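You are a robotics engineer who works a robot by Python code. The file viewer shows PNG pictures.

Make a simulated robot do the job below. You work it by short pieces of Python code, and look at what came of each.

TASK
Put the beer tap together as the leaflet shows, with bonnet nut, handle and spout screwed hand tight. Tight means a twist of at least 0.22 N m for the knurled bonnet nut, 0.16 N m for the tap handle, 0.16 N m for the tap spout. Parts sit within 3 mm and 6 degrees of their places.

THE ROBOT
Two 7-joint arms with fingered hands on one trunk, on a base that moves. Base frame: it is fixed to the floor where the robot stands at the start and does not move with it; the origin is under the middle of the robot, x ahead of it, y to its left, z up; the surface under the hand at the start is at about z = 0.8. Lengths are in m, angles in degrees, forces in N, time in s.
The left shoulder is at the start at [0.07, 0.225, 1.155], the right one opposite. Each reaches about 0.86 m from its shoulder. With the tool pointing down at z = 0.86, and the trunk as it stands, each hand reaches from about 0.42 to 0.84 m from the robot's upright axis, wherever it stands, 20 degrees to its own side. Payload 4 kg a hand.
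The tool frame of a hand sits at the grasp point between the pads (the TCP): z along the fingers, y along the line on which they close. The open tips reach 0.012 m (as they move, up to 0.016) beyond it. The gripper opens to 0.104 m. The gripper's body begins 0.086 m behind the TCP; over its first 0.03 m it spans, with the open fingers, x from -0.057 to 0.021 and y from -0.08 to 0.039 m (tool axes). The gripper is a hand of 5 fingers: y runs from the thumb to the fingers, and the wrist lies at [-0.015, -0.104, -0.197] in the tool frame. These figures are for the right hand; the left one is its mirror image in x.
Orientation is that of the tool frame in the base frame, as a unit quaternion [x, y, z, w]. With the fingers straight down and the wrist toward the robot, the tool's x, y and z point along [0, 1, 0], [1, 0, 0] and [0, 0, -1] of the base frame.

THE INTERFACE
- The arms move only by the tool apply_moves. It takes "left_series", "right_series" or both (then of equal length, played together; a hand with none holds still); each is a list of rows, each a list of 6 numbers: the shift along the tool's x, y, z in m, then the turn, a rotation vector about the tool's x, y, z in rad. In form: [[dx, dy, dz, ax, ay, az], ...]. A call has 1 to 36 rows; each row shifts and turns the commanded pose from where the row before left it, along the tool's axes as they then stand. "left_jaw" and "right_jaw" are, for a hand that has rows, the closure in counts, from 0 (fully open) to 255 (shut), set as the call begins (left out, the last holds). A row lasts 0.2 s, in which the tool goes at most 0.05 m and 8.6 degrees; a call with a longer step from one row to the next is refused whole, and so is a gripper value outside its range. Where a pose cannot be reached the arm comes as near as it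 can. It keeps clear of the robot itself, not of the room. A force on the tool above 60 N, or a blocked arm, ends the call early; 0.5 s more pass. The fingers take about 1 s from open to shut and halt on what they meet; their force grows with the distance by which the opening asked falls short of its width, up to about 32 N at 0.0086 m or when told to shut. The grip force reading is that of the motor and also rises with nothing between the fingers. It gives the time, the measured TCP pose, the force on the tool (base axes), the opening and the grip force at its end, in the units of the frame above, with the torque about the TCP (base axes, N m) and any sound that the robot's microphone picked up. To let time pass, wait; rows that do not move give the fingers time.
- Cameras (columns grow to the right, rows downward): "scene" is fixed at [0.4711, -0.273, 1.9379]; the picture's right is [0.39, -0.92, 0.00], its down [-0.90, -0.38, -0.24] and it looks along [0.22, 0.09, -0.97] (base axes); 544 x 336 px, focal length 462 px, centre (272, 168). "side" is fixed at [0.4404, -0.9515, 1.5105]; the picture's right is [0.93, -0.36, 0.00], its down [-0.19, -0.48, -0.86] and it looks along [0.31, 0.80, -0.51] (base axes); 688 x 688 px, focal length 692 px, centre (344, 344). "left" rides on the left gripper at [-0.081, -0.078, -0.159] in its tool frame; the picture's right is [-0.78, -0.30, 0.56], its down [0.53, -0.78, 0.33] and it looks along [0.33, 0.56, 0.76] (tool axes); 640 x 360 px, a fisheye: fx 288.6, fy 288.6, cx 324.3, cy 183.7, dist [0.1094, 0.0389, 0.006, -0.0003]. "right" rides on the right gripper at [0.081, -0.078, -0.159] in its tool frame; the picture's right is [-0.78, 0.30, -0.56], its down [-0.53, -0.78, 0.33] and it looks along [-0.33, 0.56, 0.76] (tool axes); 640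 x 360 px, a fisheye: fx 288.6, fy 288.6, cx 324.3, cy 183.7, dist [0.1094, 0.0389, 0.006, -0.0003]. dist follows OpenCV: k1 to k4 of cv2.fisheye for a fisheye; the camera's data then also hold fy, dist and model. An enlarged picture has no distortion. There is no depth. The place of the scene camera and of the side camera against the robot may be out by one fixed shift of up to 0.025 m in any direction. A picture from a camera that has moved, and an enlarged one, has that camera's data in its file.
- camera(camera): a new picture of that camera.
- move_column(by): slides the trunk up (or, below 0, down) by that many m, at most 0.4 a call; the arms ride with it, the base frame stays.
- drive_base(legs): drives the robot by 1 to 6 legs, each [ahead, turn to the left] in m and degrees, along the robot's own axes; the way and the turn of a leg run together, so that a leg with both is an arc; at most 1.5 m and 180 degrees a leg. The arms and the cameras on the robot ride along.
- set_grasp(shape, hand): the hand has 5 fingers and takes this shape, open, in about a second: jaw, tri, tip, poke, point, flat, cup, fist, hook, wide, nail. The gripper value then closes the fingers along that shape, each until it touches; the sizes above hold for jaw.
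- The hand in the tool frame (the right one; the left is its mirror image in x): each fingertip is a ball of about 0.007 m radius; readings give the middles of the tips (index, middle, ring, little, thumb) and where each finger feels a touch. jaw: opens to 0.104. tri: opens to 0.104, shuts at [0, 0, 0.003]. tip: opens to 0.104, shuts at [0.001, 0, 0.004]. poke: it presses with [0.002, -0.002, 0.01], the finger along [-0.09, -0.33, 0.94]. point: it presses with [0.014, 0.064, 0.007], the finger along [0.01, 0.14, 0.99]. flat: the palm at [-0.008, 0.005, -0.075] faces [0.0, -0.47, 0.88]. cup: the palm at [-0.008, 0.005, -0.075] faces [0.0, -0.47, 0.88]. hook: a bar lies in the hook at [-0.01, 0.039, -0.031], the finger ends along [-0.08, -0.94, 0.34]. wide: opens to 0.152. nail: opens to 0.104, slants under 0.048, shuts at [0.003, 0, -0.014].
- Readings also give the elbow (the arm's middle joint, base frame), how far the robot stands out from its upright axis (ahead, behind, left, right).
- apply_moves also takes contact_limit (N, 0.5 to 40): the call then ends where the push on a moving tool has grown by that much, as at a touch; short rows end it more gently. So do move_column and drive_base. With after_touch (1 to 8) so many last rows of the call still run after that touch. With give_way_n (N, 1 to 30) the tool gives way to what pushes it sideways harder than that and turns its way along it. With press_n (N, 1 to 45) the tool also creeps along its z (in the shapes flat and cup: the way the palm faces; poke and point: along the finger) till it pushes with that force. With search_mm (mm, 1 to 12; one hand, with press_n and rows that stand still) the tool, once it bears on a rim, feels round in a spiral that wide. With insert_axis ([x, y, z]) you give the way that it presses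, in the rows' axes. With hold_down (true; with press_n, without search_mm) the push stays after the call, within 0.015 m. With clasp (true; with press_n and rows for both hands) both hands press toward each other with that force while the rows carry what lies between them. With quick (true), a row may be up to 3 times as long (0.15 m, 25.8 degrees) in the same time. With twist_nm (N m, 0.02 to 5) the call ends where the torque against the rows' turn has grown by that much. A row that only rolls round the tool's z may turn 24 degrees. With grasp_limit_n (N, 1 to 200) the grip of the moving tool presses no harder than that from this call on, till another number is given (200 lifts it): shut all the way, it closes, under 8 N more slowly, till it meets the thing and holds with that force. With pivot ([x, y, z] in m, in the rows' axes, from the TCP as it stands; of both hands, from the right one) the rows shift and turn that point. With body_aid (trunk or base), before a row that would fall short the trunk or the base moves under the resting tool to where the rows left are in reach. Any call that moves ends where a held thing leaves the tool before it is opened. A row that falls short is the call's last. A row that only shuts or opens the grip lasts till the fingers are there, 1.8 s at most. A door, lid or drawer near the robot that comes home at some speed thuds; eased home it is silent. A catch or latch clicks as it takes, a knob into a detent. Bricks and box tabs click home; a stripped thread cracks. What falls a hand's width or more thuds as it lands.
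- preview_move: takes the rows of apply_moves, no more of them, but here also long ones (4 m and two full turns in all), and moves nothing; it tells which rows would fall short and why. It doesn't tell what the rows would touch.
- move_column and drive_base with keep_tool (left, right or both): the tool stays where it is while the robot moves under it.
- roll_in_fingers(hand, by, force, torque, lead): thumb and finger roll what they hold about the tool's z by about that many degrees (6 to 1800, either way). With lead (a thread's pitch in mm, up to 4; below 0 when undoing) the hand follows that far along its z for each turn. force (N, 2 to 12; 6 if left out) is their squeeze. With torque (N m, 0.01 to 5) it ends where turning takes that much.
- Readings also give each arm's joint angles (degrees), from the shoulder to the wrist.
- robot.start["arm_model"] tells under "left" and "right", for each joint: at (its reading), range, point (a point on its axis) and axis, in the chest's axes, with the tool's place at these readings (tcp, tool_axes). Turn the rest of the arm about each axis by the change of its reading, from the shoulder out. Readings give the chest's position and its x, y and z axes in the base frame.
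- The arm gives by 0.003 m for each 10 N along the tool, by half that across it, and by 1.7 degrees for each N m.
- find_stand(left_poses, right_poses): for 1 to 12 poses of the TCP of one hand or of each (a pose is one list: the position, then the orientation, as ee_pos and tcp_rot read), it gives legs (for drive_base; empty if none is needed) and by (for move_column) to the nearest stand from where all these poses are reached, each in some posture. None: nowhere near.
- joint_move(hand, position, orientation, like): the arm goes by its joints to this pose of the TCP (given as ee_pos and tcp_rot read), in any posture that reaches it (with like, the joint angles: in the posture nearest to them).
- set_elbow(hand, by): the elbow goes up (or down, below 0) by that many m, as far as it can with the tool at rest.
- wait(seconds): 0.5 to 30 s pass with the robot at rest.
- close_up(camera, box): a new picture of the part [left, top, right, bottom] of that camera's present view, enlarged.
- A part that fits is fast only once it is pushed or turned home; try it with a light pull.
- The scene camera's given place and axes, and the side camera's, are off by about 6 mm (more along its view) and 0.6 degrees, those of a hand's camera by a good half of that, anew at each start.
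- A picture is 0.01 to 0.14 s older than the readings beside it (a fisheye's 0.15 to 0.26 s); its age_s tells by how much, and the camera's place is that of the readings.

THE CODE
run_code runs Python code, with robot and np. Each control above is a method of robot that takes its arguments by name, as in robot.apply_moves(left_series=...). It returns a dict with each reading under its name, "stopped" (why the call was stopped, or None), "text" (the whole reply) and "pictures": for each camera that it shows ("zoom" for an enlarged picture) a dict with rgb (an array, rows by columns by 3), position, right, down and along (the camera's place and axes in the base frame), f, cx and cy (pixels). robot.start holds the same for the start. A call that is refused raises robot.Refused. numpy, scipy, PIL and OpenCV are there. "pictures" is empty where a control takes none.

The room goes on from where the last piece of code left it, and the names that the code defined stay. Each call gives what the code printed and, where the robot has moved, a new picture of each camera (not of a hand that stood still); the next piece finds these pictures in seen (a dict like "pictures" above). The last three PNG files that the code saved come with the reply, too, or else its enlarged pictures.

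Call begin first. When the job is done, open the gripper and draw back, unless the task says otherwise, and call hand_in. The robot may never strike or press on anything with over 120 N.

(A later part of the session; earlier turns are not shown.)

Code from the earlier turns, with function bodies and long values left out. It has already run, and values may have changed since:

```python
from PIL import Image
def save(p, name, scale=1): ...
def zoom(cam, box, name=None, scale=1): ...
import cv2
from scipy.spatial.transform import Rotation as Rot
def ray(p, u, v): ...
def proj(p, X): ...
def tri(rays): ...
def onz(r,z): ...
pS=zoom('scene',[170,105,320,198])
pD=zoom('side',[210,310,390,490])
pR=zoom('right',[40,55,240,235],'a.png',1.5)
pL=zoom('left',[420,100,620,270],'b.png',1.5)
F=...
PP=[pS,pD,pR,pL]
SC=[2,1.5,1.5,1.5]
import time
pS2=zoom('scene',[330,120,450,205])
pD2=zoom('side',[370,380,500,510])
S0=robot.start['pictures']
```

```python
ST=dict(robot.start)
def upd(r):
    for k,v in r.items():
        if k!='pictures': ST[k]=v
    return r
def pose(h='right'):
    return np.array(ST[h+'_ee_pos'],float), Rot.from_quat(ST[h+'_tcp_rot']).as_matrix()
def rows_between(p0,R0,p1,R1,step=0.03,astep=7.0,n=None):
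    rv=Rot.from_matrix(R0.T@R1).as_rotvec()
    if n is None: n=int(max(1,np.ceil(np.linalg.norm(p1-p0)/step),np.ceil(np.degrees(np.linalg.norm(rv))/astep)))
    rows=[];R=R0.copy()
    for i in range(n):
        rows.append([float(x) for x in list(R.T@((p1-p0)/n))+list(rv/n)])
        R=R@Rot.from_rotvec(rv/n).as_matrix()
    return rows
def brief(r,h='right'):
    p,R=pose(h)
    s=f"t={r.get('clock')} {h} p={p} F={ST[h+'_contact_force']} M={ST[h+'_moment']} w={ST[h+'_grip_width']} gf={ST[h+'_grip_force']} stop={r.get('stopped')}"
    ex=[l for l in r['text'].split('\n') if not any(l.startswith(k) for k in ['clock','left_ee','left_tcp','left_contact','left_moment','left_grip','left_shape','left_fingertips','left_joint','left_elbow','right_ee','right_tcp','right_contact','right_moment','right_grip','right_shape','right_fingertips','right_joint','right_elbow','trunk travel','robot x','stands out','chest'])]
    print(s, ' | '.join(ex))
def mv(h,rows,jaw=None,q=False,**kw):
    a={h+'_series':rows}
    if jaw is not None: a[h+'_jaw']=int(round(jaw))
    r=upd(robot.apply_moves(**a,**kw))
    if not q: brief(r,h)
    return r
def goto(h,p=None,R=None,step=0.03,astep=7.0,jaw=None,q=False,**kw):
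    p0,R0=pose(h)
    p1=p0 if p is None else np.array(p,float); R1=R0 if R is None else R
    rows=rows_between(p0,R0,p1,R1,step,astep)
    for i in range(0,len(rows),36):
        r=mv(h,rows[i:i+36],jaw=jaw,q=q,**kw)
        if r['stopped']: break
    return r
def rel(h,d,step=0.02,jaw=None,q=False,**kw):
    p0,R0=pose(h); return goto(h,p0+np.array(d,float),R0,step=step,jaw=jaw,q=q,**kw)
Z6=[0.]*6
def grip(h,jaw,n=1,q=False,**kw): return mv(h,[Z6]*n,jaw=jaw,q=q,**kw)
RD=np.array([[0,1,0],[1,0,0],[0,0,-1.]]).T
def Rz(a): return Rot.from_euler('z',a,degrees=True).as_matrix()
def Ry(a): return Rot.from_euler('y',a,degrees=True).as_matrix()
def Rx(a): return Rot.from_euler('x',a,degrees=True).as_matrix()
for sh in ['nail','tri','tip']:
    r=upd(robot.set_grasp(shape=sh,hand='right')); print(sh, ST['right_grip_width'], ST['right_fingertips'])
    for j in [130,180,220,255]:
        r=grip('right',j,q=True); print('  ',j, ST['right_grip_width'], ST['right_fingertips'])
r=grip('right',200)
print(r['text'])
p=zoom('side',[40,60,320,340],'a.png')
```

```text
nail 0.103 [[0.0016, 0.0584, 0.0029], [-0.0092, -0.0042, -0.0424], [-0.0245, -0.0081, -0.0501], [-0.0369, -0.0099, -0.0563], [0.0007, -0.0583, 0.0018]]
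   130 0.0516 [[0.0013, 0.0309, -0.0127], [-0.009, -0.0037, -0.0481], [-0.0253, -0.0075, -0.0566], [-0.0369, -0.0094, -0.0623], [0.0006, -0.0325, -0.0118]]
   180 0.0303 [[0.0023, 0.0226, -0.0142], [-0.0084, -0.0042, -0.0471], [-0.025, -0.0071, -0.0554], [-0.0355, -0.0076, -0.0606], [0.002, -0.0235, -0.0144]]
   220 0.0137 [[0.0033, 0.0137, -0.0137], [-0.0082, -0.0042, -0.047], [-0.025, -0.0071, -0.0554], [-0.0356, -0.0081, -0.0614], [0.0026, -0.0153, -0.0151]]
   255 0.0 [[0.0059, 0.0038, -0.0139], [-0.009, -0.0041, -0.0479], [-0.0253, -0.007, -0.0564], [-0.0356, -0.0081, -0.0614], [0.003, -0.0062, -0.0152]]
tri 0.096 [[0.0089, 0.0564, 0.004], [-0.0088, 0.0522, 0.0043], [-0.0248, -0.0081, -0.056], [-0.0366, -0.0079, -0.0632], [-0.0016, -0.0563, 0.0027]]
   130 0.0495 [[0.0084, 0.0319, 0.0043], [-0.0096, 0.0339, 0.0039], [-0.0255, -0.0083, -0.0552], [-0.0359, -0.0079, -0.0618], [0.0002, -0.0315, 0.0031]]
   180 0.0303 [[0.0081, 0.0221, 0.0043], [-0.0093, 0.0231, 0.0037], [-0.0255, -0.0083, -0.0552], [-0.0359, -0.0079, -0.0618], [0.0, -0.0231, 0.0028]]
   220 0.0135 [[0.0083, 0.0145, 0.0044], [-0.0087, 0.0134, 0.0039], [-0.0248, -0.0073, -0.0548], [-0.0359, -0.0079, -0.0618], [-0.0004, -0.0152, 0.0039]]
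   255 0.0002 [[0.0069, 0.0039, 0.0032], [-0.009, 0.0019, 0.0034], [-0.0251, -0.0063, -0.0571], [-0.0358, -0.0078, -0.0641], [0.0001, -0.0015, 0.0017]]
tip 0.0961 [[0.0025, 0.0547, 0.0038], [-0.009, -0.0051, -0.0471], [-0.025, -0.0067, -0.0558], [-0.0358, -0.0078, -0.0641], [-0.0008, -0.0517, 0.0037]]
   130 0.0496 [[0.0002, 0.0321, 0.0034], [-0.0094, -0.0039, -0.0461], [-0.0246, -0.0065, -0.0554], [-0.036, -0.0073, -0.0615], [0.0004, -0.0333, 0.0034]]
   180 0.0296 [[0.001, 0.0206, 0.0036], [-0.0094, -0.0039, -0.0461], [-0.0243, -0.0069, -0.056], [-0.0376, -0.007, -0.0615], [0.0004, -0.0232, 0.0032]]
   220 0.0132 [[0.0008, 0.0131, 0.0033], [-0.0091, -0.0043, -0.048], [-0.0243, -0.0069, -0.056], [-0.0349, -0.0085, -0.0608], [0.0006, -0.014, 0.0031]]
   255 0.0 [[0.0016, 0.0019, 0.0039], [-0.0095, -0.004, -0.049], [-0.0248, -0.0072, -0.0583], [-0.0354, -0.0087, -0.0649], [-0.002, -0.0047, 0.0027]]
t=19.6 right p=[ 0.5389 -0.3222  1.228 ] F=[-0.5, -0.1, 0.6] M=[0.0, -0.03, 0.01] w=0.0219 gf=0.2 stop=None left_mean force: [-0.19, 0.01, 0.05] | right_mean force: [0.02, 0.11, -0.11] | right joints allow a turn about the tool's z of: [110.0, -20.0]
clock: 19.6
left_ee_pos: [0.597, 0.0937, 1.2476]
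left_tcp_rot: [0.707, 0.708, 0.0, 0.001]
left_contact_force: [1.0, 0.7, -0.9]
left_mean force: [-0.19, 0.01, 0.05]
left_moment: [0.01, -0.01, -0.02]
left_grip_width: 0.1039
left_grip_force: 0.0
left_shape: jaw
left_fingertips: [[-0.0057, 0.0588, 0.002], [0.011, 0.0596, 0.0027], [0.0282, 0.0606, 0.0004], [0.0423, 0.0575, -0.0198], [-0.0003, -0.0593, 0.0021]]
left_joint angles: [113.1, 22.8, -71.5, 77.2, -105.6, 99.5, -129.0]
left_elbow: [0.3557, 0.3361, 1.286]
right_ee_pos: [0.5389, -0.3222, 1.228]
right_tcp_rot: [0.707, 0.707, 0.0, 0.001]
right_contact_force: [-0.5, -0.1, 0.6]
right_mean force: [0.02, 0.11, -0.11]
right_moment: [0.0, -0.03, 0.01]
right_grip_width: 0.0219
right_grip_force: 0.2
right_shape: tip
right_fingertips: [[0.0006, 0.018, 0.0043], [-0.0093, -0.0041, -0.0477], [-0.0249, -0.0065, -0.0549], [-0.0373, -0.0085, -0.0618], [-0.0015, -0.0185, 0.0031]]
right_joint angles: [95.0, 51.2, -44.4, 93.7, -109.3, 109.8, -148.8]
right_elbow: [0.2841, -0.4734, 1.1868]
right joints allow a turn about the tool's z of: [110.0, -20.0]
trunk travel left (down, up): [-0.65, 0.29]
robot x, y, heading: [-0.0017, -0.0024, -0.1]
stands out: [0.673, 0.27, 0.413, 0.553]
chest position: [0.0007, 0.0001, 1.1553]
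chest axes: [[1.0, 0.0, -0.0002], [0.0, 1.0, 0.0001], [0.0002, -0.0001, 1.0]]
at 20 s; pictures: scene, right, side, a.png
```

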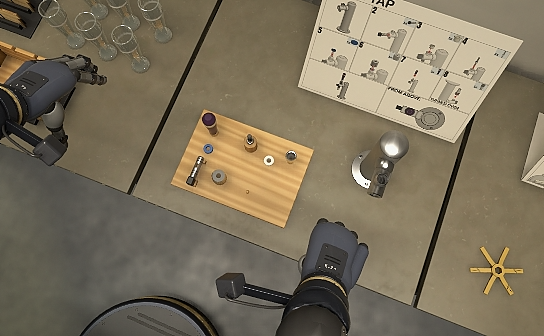

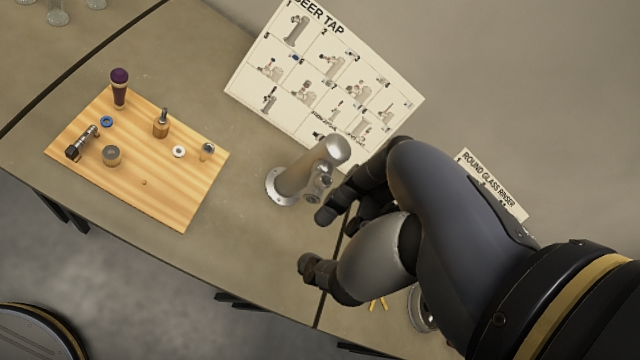

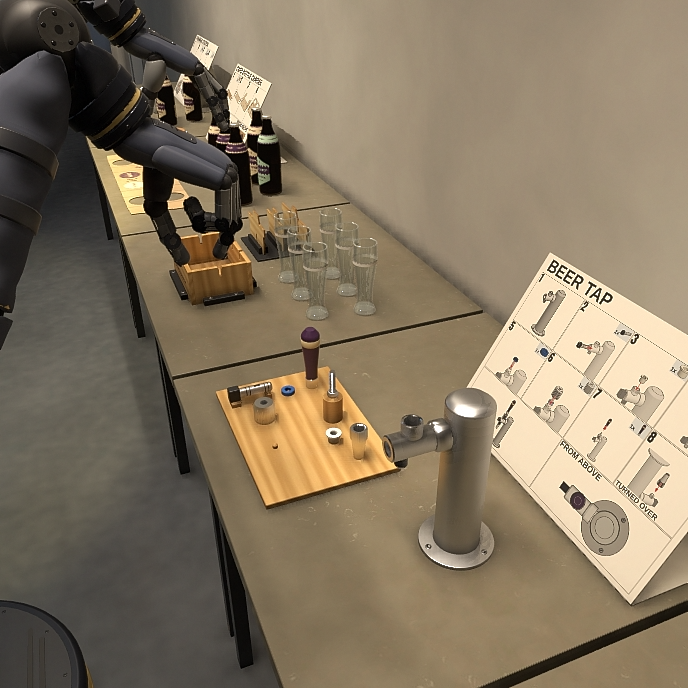

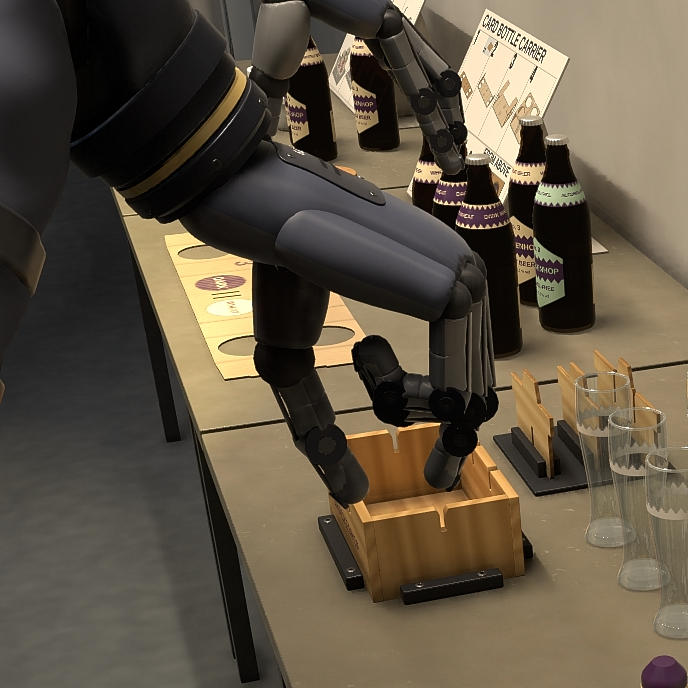

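```python
from scipy.optimize import least_squares
AM=robot.start['arm_model']
def fk(h,q,full=False):
    m=AM[h];R=np.eye(3);t=np.zeros(3);pts=[]
    for i in range(7):
        a=np.array(m['axis'][i]);a=a/np.linalg.norm(a);c=np.array(m['point'][i])
        pts.append(R@c+t)
        Ri=Rot.from_rotvec(a*np.radians(q[i]-m['at'][i])).as_matrix()
        t=t+R@(c-Ri@c);R=R@Ri
    p=R@np.array(m['tcp'])+t; Rt=R@np.array(m['tool_axes']).T
    return (p,Rt,np.array(pts)) if full else (p,Rt)
def ik(h,p,R,chest,Rc=np.eye(3),q0=None,margin=4):
    m=AM[h];lo=np.array(m['range'])[:,0]+margin;hi=np.array(m['range'])[:,1]-margin
    pl=Rc.T@(np.array(p)-chest);Rl=Rc.T@R
    q0=np.clip(np.array(ST[h+'_joint angles'] if q0 is None else q0,float),lo+.1,hi-.1)
    def f(q):
        a,b=fk(h,q); return np.r_[(a-pl)*1000,np.degrees(Rot.from_matrix(b.T@Rl).as_rotvec())*3,(q-q0)*0.003]
    s=least_squares(f,q0,bounds=(lo,hi),max_nfev=60)
    return s.x,np.linalg.norm(s.fun[:6])
print(fk('right',ST['right_joint angles']))
def Rside(az,pitch=0):  # tool z horizontal at azimuth az, tool x up (right hand), pitched down by pitch
    R=np.array([[0,0,1],[0,-1,0],[1,0,0.]]).T
    return Rz(az)@Ry(pitch)@R
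for chest in [(0,0,1.155),(0.12,-0.18,1.155),(0.12,-0.18,1.3),(0.18,-0.2,1.25)]:
    print('chest',chest)
    c=np.array(chest)
    for nm,p,R in [('shaft',(0.61,0.0,0.835),Rz(90)@RD),('shaft45',(0.61,0.0,0.835),Ry(-45)@Rz(90)@RD),('ins',(0.66,-0.4,0.99),Rz(90)@RD),('ins45',(0.66,-0.4,0.99),Ry(-45)@Rz(90)@RD),('handle',(0.747,0,0.9),RD),('handle45',(0.747,0,0.9),Rz(45)@RD),('neck',(0.735,-0.4,1.03),RD),('neck45',(0.735,-0.4,1.03),Rz(45)@RD),('hi',(0.735,-0.4,1.19),RD),('hi45',(0.735,-0.4,1.19),Rz(45)@RD)]:
        q,e=ik('right',p,R,c); print('  ',nm,q.round(0),round(e,1))
```

```text
(array([ 0.539 , -0.3222,  0.0719]), array([[ 0.0004,  1.    , -0.0007],
       [ 1.    , -0.0004, -0.0008],
       [-0.0008, -0.0007, -1.    ]]))
chest (0, 0, 1.155)
   shaft [ 100.   11. -143.   68. -160.  -33. -110.] 40.4
   shaft45 [  84.   28. -113.   95. -157.   23. -168.] 0.0
   ins [  90.   33. -143.    6. -160. -100. -113.] 74.0
   ins45 [ 113.   59. -143.   70. -160.  -44. -164.] 44.4
   handle [  80.   -0.  -78.   41. -132.   63. -133.] 0.0
   handle45 [  92.    9. -110.   54.  -90.   35. -168.] 35.5
   neck [ 102.   44. -100.   53.  -90.   57. -168.] 4.8
   neck45 [ 124.   46. -143.   79.  -91.   21. -168.] 104.5
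   hi [ 116.   38.  -98.   45.  -90.   69. -168.] 22.3
   hi45 [ 128.   49. -120.   75.  -90.   45. -168.] 125.7
chest (0.12, -0.18, 1.155)
   shaft [ 102.   -6. -130.   85.  -90.   12. -168.] 34.5
   shaft45 [  82.    0. -112.   97. -160.   49. -153.] 5.9
   ins [ 132.   50. -143.  121. -112.   23. -168.] 115.8
   ins45 [ 127.   65. -143.  124. -157.   11. -168.] 31.5
   handle [  81.  -17.  -86.   48. -136.   75. -110.] 0.0
   handle45 [  81.   -8.  -85.   53. -112.   54. -162.] 0.0
   neck [  81.   46.  -65.   99. -121.   84. -133.] 0.0
   neck45 [ 111.   52. -107.   98.  -90.   50. -168.] 37.1
   hi [  94.   36.  -52.   85. -119.  103. -143.] 0.0
   hi45 [ 105.   46.  -73.   87.  -90.   79. -168.] 48.9
chest (0.12, -0.18, 1.3)
   shaft [  85.  -14. -143.   68.  -94.    1. -168.] 32.5
   shaft45 [  63.   -3. -110.   75. -160.   35. -168.] 30.1
   ins [ 109.   49. -143.  110. -129.    8. -168.] 89.5
   ins45 [ 108.   58. -142.  111. -160.    2. -168.] 14.7
   handle [  65.  -19.  -90.   38. -148.   59. -106.] 9.9
   handle45 [  73.  -15. -107.   35.  -97.   33. -168.] 0.0
   neck [  63.   46.  -66.   99. -135.   72. -129.] 0.0
   neck45 [ 112.   44. -136.   95.  -90.   20. -168.] 25.6
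   hi [  80.   45.  -61.   98. -122.   88. -134.] 0.0
   hi45 [ 110.   52. -103.   97.  -90.   53. -168.] 38.2
chest (0.18, -0.2, 1.25)
   shaft [  92.  -15. -137.   78.  -90.    6. -168.] 14.9
   shaft45 [  86.  -19. -133.   89. -160.   49. -128.] 23.8
   ins [ 120.   51. -143.  124. -120.   21. -168.] 84.3
   ins45 [ 116.   65. -143.  129. -160.   15. -168.] 14.2
   handle [  72.  -18.  -96.   54. -141.   73.  -97.] 0.0
   handle45 [  70.   -7.  -89.   61. -128.   51. -149.] 0.0
   neck [  68.   51.  -67.  114. -132.   81. -121.] 0.0
   neck45 [ 115.   52. -128.  107.  -90.   33. -168.] 12.3
   hi [  84.   46.  -57.  109. -117.   99. -127.] 0.0
   hi45 [  97.   54.  -75.  104.  -90.   73. -168.] 21.6
at 20 s; pictures: none, as the robot has not moved
```

```python
def ikm(h,p,R,chest,Rc=np.eye(3),seeds=None):
    m=AM[h];lo=np.array(m['range'])[:,0];hi=np.array(m['range'])[:,1]
    out=[]
    for s in seeds or [[70,30,-60,80,-110,80,-130],[70,30,-60,80,70,-80,30],[50,20,-20,80,0,-60,0],[50,20,-20,80,100,60,100],[70,50,-90,90,0,40,-90]]:
        q,e=ik(h,p,R,chest,Rc,q0=s)
        if e<2: out.append((round(float(np.min(np.minimum(q-lo,hi-q)))),q.round(0).astype(int).tolist()))
    return sorted(out,reverse=True)
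t0=time.time()
for chest in [(0.12,-0.18,1.2)]:
    c=np.array(chest)
    for h in ['right','left']:
      sg=1 if h=='right' else -1
      for nm,p,R in [('shaft',(0.61,0.0,0.835),Rz(90*sg)@RD),('shaft45',(0.61,0.0,0.835),Ry(-45)@Rz(90*sg)@RD),('shaft70',(0.61,0.0,0.835),Ry(-70)@Rz(90*sg)@RD),('ins',(0.66,-0.4,0.99),Rz(90*sg)@RD),('ins45',(0.66,-0.4,0.99),Ry(-45)@Rz(90*sg)@RD),('ins70',(0.66,-0.4,0.99),Ry(-70)@Rz(90*sg)@RD),('shaftM',(0.61,0.0,0.835),Ry(-45)@Rz(-90*sg)@RD),('insM',(0.66,-0.4,0.99),Ry(-45)@Rz(-90*sg)@RD),('shaftM0',(0.61,0.0,0.835),Rz(-90*sg)@RD),('insM0',(0.66,-0.4,0.99),Rz(-90*sg)@RD),('handle',(0.747,0,0.9),RD),('neck',(0.735,-0.4,1.03),RD),('neck45',(0.735,-0.4,1.03),Rz(45*sg)@RD),('hi',(0.735,-0.4,1.19),RD)]:
        print(h,nm,ikm(h,p,R,c)[:2])
print(time.time()-t0)
```

```text
right shaft [(22, [64, -1, -83, 67, 81, -53, -29]), (21, [59, -2, -75, 67, 73, -59, -31])]
right shaft45 [(28, [59, 5, -96, 93, 9, -50, 7]), (27, [43, 4, -78, 93, 7, -53, -15])]
right shaft70 [(28, [45, 5, -95, 91, -30, -52, 8]), (23, [19, 0, -66, 91, -32, -37, -26])]
right ins [(34, [99, 52, -106, 86, 130, -64, -68]), (29, [64, 48, -52, 86, 102, -86, -57])]
right ins45 [(25, [80, 73, -90, 119, 83, -27, -60]), (25, [55, 71, -61, 119, 81, -36, -62])]
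right ins70 [(19, [44, 76, -65, 125, 10, -11, -16]), (19, [37, 75, -58, 125, 20, -12, -26])]
right shaftM []
right insM [(8, [100, 35, -118, 122, -134, 107, 14]), (8, [15, -15, -12, 122, -56, -94, 89])]
right shaftM0 []
right insM0 [(14, [109, 26, -120, 93, -91, 101, -29]), (4, [100, 30, -106, 93, 80, -111, 150])]
right handle [(5, [74, -18, -84, 45, -143, 72, -111]), (5, [73, -18, -81, 45, 34, -73, 68])]
right neck [(35, [110, 47, -112, 100, -110, 59, -119]), (33, [74, 46, -64, 100, -126, 82, -132])]
right neck45 [(54, [85, 51, -78, 88, 93, -61, -10]), (40, [68, 46, -51, 88, 80, -75, -11])]
right hi [(37, [116, 45, -95, 91, -98, 78, -133]), (16, [90, 39, -55, 91, -118, 99, -140])]
left shaft [(46, [45, 47, -55, 93, 92, -69, -59]), (25, [29, 32, -25, 93, 74, -90, -62])]
left shaft45 [(27, [49, 65, -85, 117, 30, -17, -25]), (27, [47, 65, -82, 117, 32, -18, -28])]
left shaft70 [(29, [52, 64, -104, 115, 112, 30, -129]), (29, [1, 55, -40, 115, -20, -7, -16])]
left ins [(12, [82, -11, -78, 52, 95, -63, -33]), (12, [81, -11, -76, 52, 93, -65, -33])]
left ins45 [(21, [79, -2, -89, 89, 35, -54, 0]), (20, [70, -3, -79, 89, 30, -59, -10])]
left ins70 [(21, [75, -2, -98, 94, -1, -59, 10]), (18, [48, -5, -72, 94, -9, -57, -24])]
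left shaftM [(19, [2, 6, -34, 113, 131, 96, -52]), (17, [-5, -6, -23, 113, -58, -84, 119])]
left insM []
left shaftM0 [(20, [95, 18, -127, 95, -97, 90, -13]), (4, [74, 26, -99, 95, 62, -111, 161])]
left insM0 []
left handle [(42, [59, 38, -64, 94, 38, -73, 52]), (36, [90, 40, -108, 94, -128, 55, -108])]
left neck []
left neck45 [(8, [87, -15, -77, 47, -112, 62, -162]), (8, [86, -15, -76, 47, 66, -63, 17])]
left hi []
42.64925479888916
at 20 s; pictures: none, as the robot has not moved
```

```python
r=upd(robot.drive_base(legs=[[0,-47],[0.177,0],[0,47]])); print(r['text'])
```

```text
clock: 25.7
left_ee_pos: [0.7189, -0.0201, 1.2478]
left_tcp_rot: [0.7, 0.714, 0.0, -0.001]
left_contact_force: [0.2, 0.1, 0.1]
left_moment: [-0.04, 0.04, -0.02]
left_grip_width: 0.1038
left_grip_force: 0.1
left_shape: jaw
left_fingertips: [[-0.0057, 0.0588, 0.002], [0.011, 0.0596, 0.0027], [0.0282, 0.0606, 0.0004], [0.0423, 0.0575, -0.0198], [-0.0003, -0.0593, 0.0021]]
left_joint angles: [113.1, 22.9, -71.5, 77.3, -105.5, 99.5, -128.9]
left_elbow: [0.4715, 0.2165, 1.2817]
right_ee_pos: [0.6699, -0.4374, 1.2265]
right_tcp_rot: [0.7, 0.714, -0.001, 0.0]
right_contact_force: [-0.2, -1.3, 1.1]
right_moment: [0.03, -0.01, -0.06]
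right_grip_width: 0.0218
right_grip_force: 0.0
right_shape: tip
right_fingertips: [[0.0006, 0.018, 0.0043], [-0.0093, -0.0041, -0.0477], [-0.0249, -0.0065, -0.0549], [-0.0373, -0.0085, -0.0618], [-0.0004, -0.0197, 0.0034]]
right_joint angles: [95.1, 51.2, -44.4, 93.7, -109.2, 109.8, -148.8]
right_elbow: [0.4183, -0.5959, 1.1875]
trunk travel left (down, up): [-0.65, 0.29]
robot x, y, heading: [0.1274, -0.1269, 1.1]
stands out: [0.673, 0.27, 0.414, 0.553]
chest position: [0.1247, -0.1253, 1.1548]
chest axes: [[0.9998, 0.0203, -0.0002], [-0.0203, 0.9998, -0.0004], [0.0002, 0.0004, 1.0]]
at 26 s; pictures: scene, right, left, side
```

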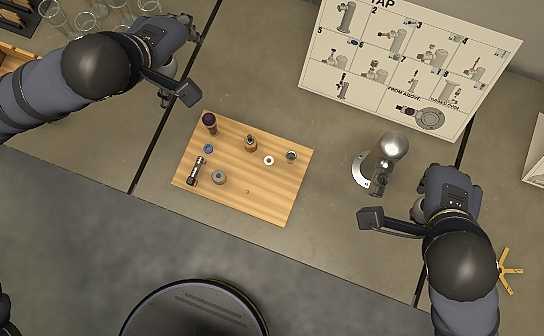

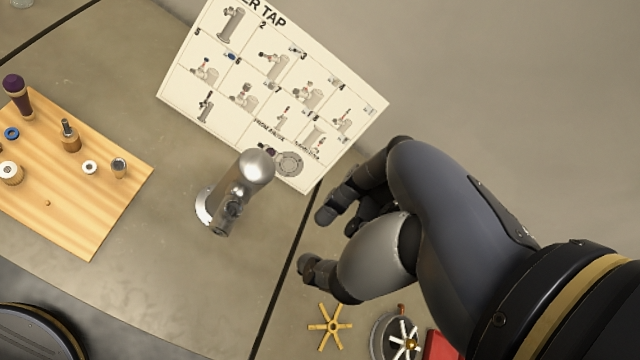

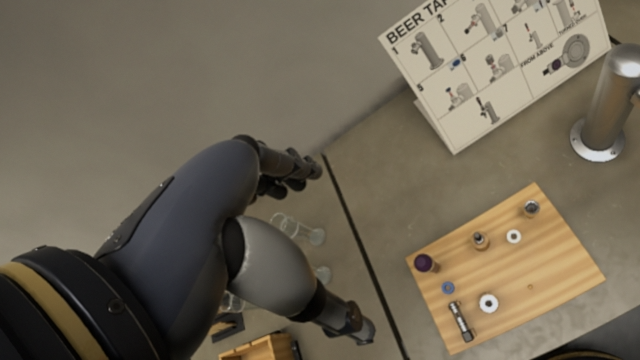

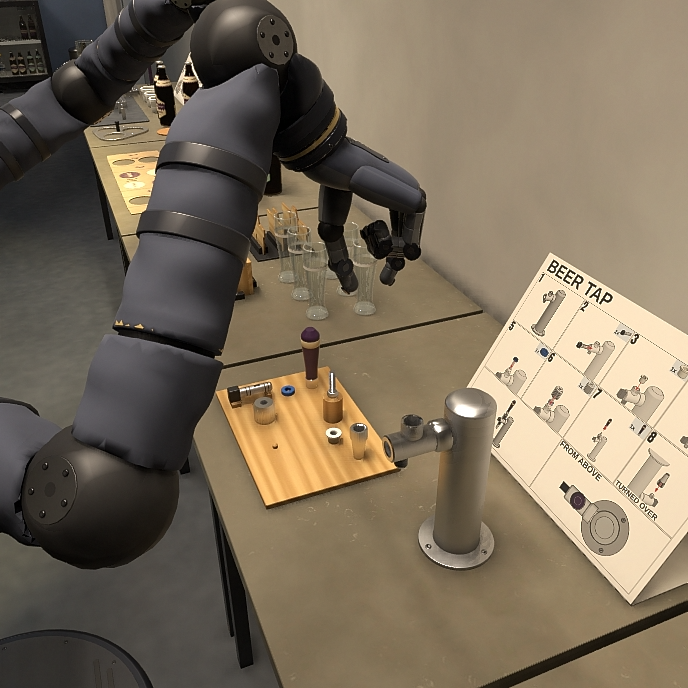

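```python
r=upd(robot.move_column(by=0.06))
def quat(R): return Rot.from_matrix(R).as_quat().tolist()
def chest(): return np.array(ST['chest position']), np.array(ST['chest axes']).T
def jm(h,p,R,like=None):
    kw={} if like is None else {'like':[float(x) for x in like]}
    r=upd(robot.joint_move(hand=h,position=[float(x) for x in p],orientation=quat(R),**kw)); brief(r,h); print(ST[h+'_joint angles']); return r
r=jm('right',(0.66,-0.40,1.24),Rz(30)@RD,[68,46,-51,88,80,-85,-11])
```

```text
t=33.2 right p=[ 0.6599 -0.3999  1.2402] F=[0.3, -0.8, 1.3] M=[-0.04, 0.03, 0.01] w=0.0218 gf=0.0 stop=None 
[96.9, 59.4, -58.4, 97.5, 91.8, -90.2, 10.9]
at 33 s; pictures: scene, right, left, side
```

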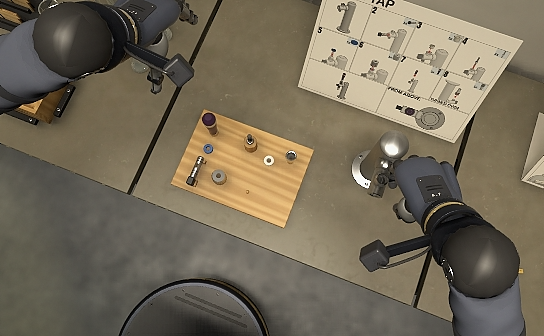

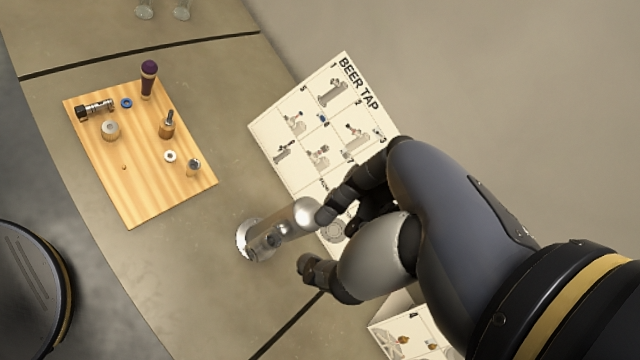

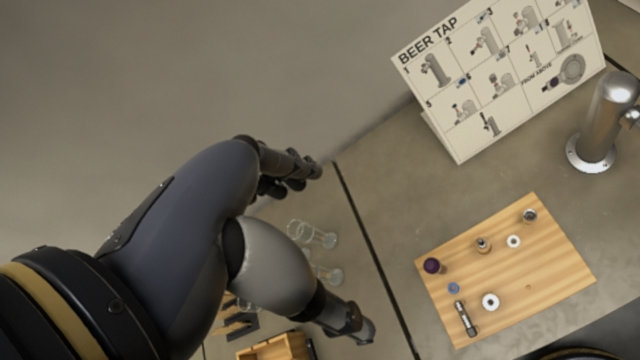

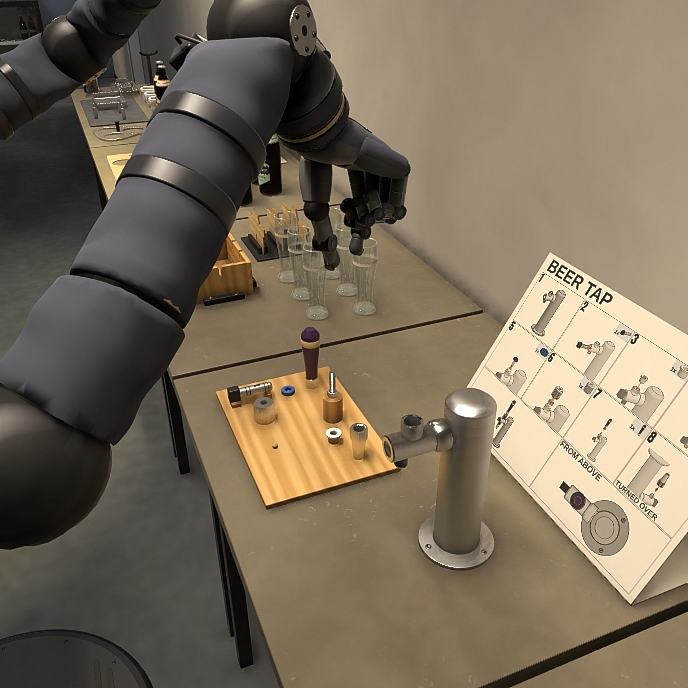

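```python
CORR={}
def fix(p,cam):
    p=dict(p); p['cam']=cam
    p['raw']={k:np.array(p[k]) for k in ['position','right','down','along']}
    if cam in ('left','right'): p['tcp']=pose(cam)
    return refix(p)
def refix(p):
    c=CORR.get(p['cam'])
    if c is None: return p
    raw=p['raw']
    if p['cam'] in ('left','right'):
        Rt=p['tcp'][1]; dR=Rot.from_rotvec(Rt@c[3:6]).as_matrix(); dp=Rt@c[:3]
    else: dR=Rot.from_rotvec(c[3:6]).as_matrix(); dp=c[:3]
    p['position']=raw['position']+dp
    for k in ['right','down','along']: p[k]=dR@raw[k]
    return p
def full(cam): return fix(robot.camera(camera=cam)['pictures'][cam],cam)
def look(cam,X,half,base=None,name=None,scale=1):
    b=base or full(cam); H,W=b['rgb'].shape[:2]
    u,v=proj(b,X); d=np.linalg.norm(np.array(X)-b['position']); hp=max(half/d*b['f'],8)
    if not(0<u<W and 0<v<H): return None
    box=[max(0,u-hp),max(0,v-hp),min(W,u+hp),min(H,v+hp)]
    p=fix(robot.close_up(camera=cam,box=[int(round(x)) for x in box])['pictures']['zoom'],cam)
    if name: save(p,name,scale)
    return p
LEAF=np.array([1.0,-0.35,0.93])
PTS0={'washer':(0.7023,-0.0081,0.8171),'bush':(0.7289,-0.1594,0.8283),'nut':(0.6456,-0.0647,0.8441),'neck':(0.735,-0.402,1.02),'knob':(0.615,0.0,0.835),'spout':(0.7506,-0.2076,0.8665),'lever':(0.7487,-0.1033,0.885),'handle':(0.7471,-0.0043,0.9)}
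VIEWS=[]
def gather(cam,keys=('washer','bush','nut','neck')):
    b=full(cam); v={'cam':cam,'full':b,'leaf':look(cam,LEAF,0.22,b)}
    for k in keys: v[k]=look(cam,PTS0[k],0.045,b)
    VIEWS.append(v); return v
goto('left',(0.66,0.16,1.25),RD)
gather('scene');gather('side');gather('left');gather('right')
for p,R in [((0.62,-0.42,1.12),RD),((0.60,-0.30,1.10),Rz(-30)@RD),((0.62,-0.25,1.02),Rz(20)@RD),((0.60,-0.40,1.08),Ry(-35)@Rz(20)@RD)]:
    goto('right',p,R); robot.wait(seconds=0.5); upd(robot.wait(seconds=0.5)); gather('right')
def montage(ims,name,cols=4,size=400):
    rows=(len(ims)+cols-1)//cols; M=np.zeros((rows*size,cols*size,3),np.uint8)
    for i,im in enumerate(ims):
        if im is None: continue
        a=np.asarray(im['rgb'] if isinstance(im,dict) else im).astype(np.uint8); s=size/max(a.shape[:2]); a=cv2.resize(a,(int(a.shape[1]*s),int(a.shape[0]*s)),interpolation=cv2.INTER_AREA if s<1 else cv2.INTER_CUBIC)
        M[(i//cols)*size:(i//cols)*size+a.shape[0],(i%cols)*size:(i%cols)*size+a.shape[1]]=a
    Image.fromarray(M).save(name)
montage([v['leaf'] for v in VIEWS],'a.png',4,330); montage([v['bush'] for v in VIEWS],'b.png',4,330)
```

```text
t=35.7 left p=[0.6596 0.1631 1.2502] F=[0.0, -0.6, 0.1] M=[0.0, 0.02, 0.01] w=0.1038 gf=0.0 stop=None left joints allow a turn about the tool's z of: [30.0, -120.0]
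t=37.3 right p=[ 0.6183 -0.4198  1.1201] F=[-0.1, 0.4, 0.0] M=[-0.04, -0.01, -0.05] w=0.0218 gf=0.0 stop=None right joints allow a turn about the tool's z of: [140.0, -200.0]
t=39.9 right p=[ 0.6032 -0.3035  1.0998] F=[0.2, 0.0, 0.7] M=[0.01, -0.03, 0.02] w=0.0218 gf=0.0 stop=None right joints allow a turn about the tool's z of: [100.0, -260.0]
t=42.9 right p=[ 0.6178 -0.2487  1.0188] F=[-0.1, -0.2, -0.8] M=[0.01, 0.0, 0.0] w=0.0218 gf=0.0 stop=None right joints allow a turn about the tool's z of: [120.0, -210.0]
t=45.6 right p=[ 0.6015 -0.3983  1.0806] F=[0.5, 1.0, -0.2] M=[-0.01, -0.02, 0.01] w=0.0218 gf=0.1 stop=None right joints allow a turn about the tool's z of: [0.0, -20.0]
at 47 s; pictures: scene, right, left, side, a.png, b.png
```

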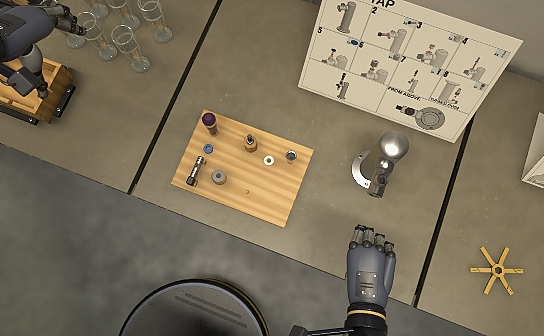

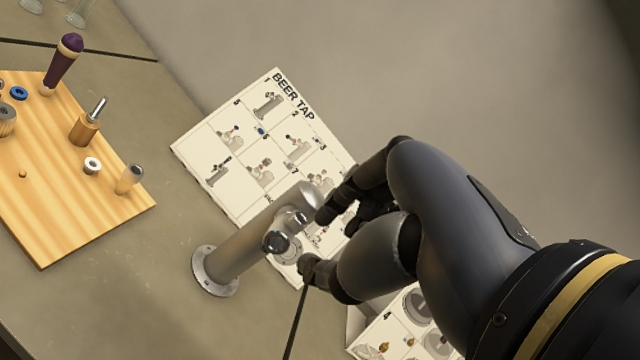

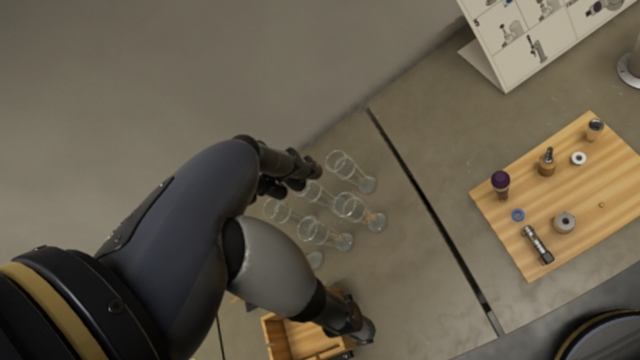

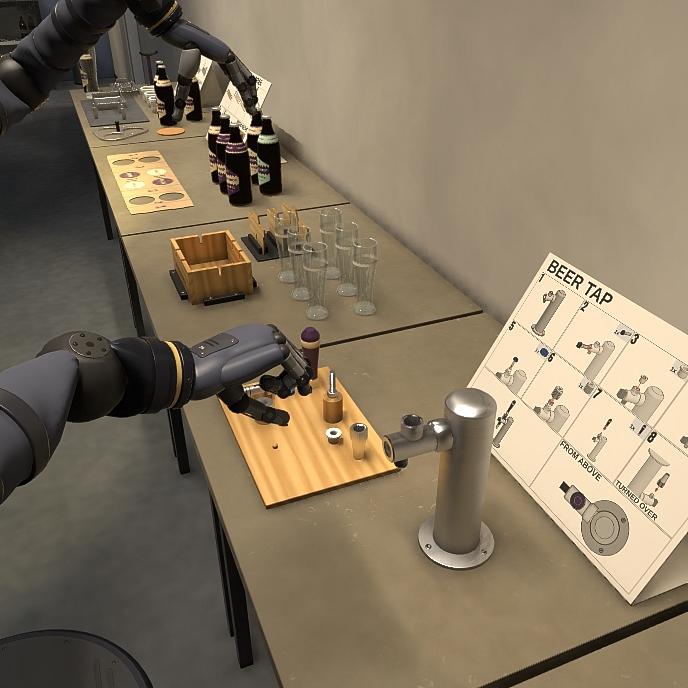

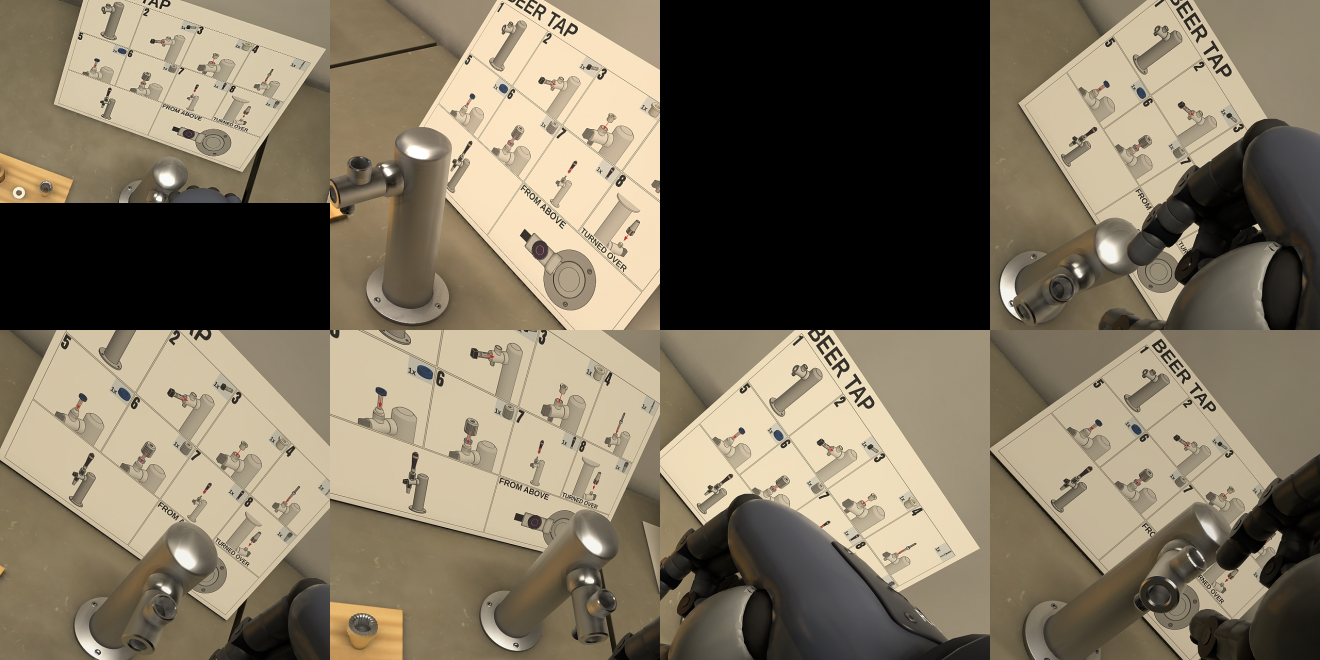

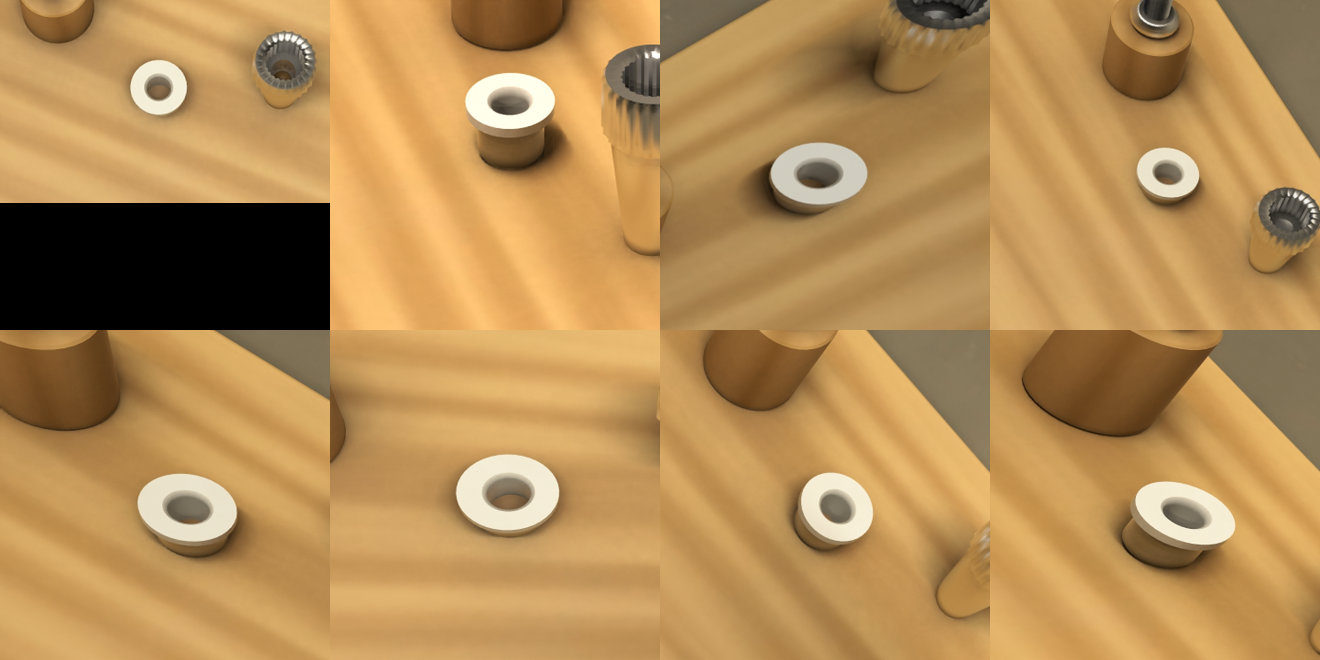

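```python
for v in VIEWS[2:]: print(v['cam'],v['full']['tcp'][0])
def settle(): return upd(robot.wait(seconds=0.5))
for p,R in [((0.66,-0.30,1.13),Rz(80)@RD),((0.66,-0.12,1.02),Rz(80)@RD),((0.62,-0.08,1.02),Rz(-10)@RD),((0.62,-0.22,1.10),Rz(-60)@RD),((0.55,-0.50,1.12),Ry(-30)@Rz(40)@RD)]:
    goto('right',p,R); settle(); settle(); print(pose()[0],ST['right_joint angles']); gather('right')
for p,R in [((0.66,-0.02,1.12),RD),((0.64,-0.10,1.10),Rz(-40)@RD),((0.62,-0.14,1.12),Ry(-25)@Rz(15)@RD),((0.66,0.10,1.2),Rz(-20)@RD)]:
    goto('left',p,R); settle(); settle(); print(pose('left')[0],ST['left_joint angles']); gather('left')
gather('scene');gather('side')
montage([v['leaf'] for v in VIEWS[8:]],'a.png',4,330); montage([v['bush'] for v in VIEWS[8:]],'b.png',4,330)
```

```text
left [0.6596 0.1631 1.2502]
right [ 0.6601 -0.3998  1.24  ]
right [ 0.6182 -0.4198  1.1203]
right [ 0.6031 -0.302   1.1   ]
right [ 0.6178 -0.2486  1.019 ]
right [ 0.6011 -0.3984  1.0809]
t=49.2 right p=[ 0.6588 -0.2999  1.1302] F=[-0.4, 0.2, -0.4] M=[0.02, 0.0, -0.01] w=0.0218 gf=0.2 stop=None right joints allow a turn about the tool's z of: [220.0, -120.0]
[ 0.6596 -0.3016  1.1296] [91.2, 51.3, -73.3, 92.4, 113.4, -77.6, -36.6]
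t=52.4 right p=[ 0.6589 -0.1206  1.0191] F=[-1.1, -0.8, 0.5] M=[0.03, 0.02, 0.0] w=0.0218 gf=0.2 stop=None right joints allow a turn about the tool's z of: [210.0, -140.0]
[ 0.6589 -0.1205  1.0191] [83.2, 29.7, -80.9, 92.0, 95.9, -60.7, -20.0]
t=56.4 right p=[ 0.6204 -0.0785  1.021 ] F=[0.9, -0.4, 0.0] M=[0.03, 0.0, -0.01] w=0.0218 gf=0.1 stop=None right joints allow a turn about the tool's z of: [90.0, -240.0]
[ 0.6205 -0.0789  1.0212] [89.6, 11.0, -89.7, 105.7, 53.8, -99.4, 102.6]
t=59.5 right p=[ 0.6205 -0.2208  1.1002] F=[-0.3, -0.1, -0.1] M=[0.0, 0.0, -0.02] w=0.0218 gf=0.1 stop=None right joints allow a turn about the tool's z of: [70.0, -290.0]
[ 0.6209 -0.2206  1.1001] [117.7, 18.7, -107.7, 104.7, 90.2, -105.4, 139.7]
t=62.8 right p=[ 0.5844 -0.3691  1.1119] F=[-0.5, -0.6, -0.1] M=[0.0, -0.03, 0.0] w=0.0218 gf=0.1 stop=None right hand out of reach, approached as far as the arm can: row 9 (row 9: joint 4 at its end (1 is at the shoulder); short by 0.02 m and 7.0 degrees) | right joints allow a turn about the tool's z of: [80.0, -250.0]
[ 0.5845 -0.3689  1.1118] [132.8, 64.3, -122.7, 143.7, 51.8, -81.2, 89.1]
t=66.6 left p=[ 0.6599 -0.0219  1.1233] F=[-0.5, -0.5, -0.9] M=[0.03, -0.01, -0.02] w=0.1038 gf=0.0 stop=None left joints allow a turn about the tool's z of: [50.0, -310.0]
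[ 0.6597 -0.0215  1.1229] [94.2, 35.5, -76.4, 111.5, -116.5, 92.8, -108.8]
t=69.4 left p=[ 0.6394 -0.1005  1.0985] F=[-0.2, 0.7, -0.8] M=[0.0, 0.0, -0.02] w=0.1038 gf=0.1 stop=None left joints allow a turn about the tool's z of: [20.0, -340.0]
[ 0.6394 -0.1003  1.0984] [89.0, 32.0, -74.9, 108.6, -107.5, 73.8, -144.2]
t=72.7 left p=[ 0.6181 -0.1398  1.1209] F=[-0.2, -0.3, -0.7] M=[0.01, -0.01, 0.02] w=0.1038 gf=0.0 stop=None left joints allow a turn about the tool's z of: [90.0, -260.0]
[ 0.6183 -0.1402  1.1205] [100.6, 11.0, -91.7, 119.5, -137.6, 110.8, -65.0]
t=75.9 left p=[0.6585 0.1022 1.2008] F=[-0.3, 0.1, -0.3] M=[0.02, 0.01, 0.04] w=0.1038 gf=0.0 stop=None left joints allow a turn about the tool's z of: [10.0, -150.0]
[0.6598 0.1008 1.2   ] [110.3, 56.4, -83.7, 105.3, -90.6, 76.7, -149.6]
at 77 s; pictures: scene, right, left, side, a.png, b.png
```

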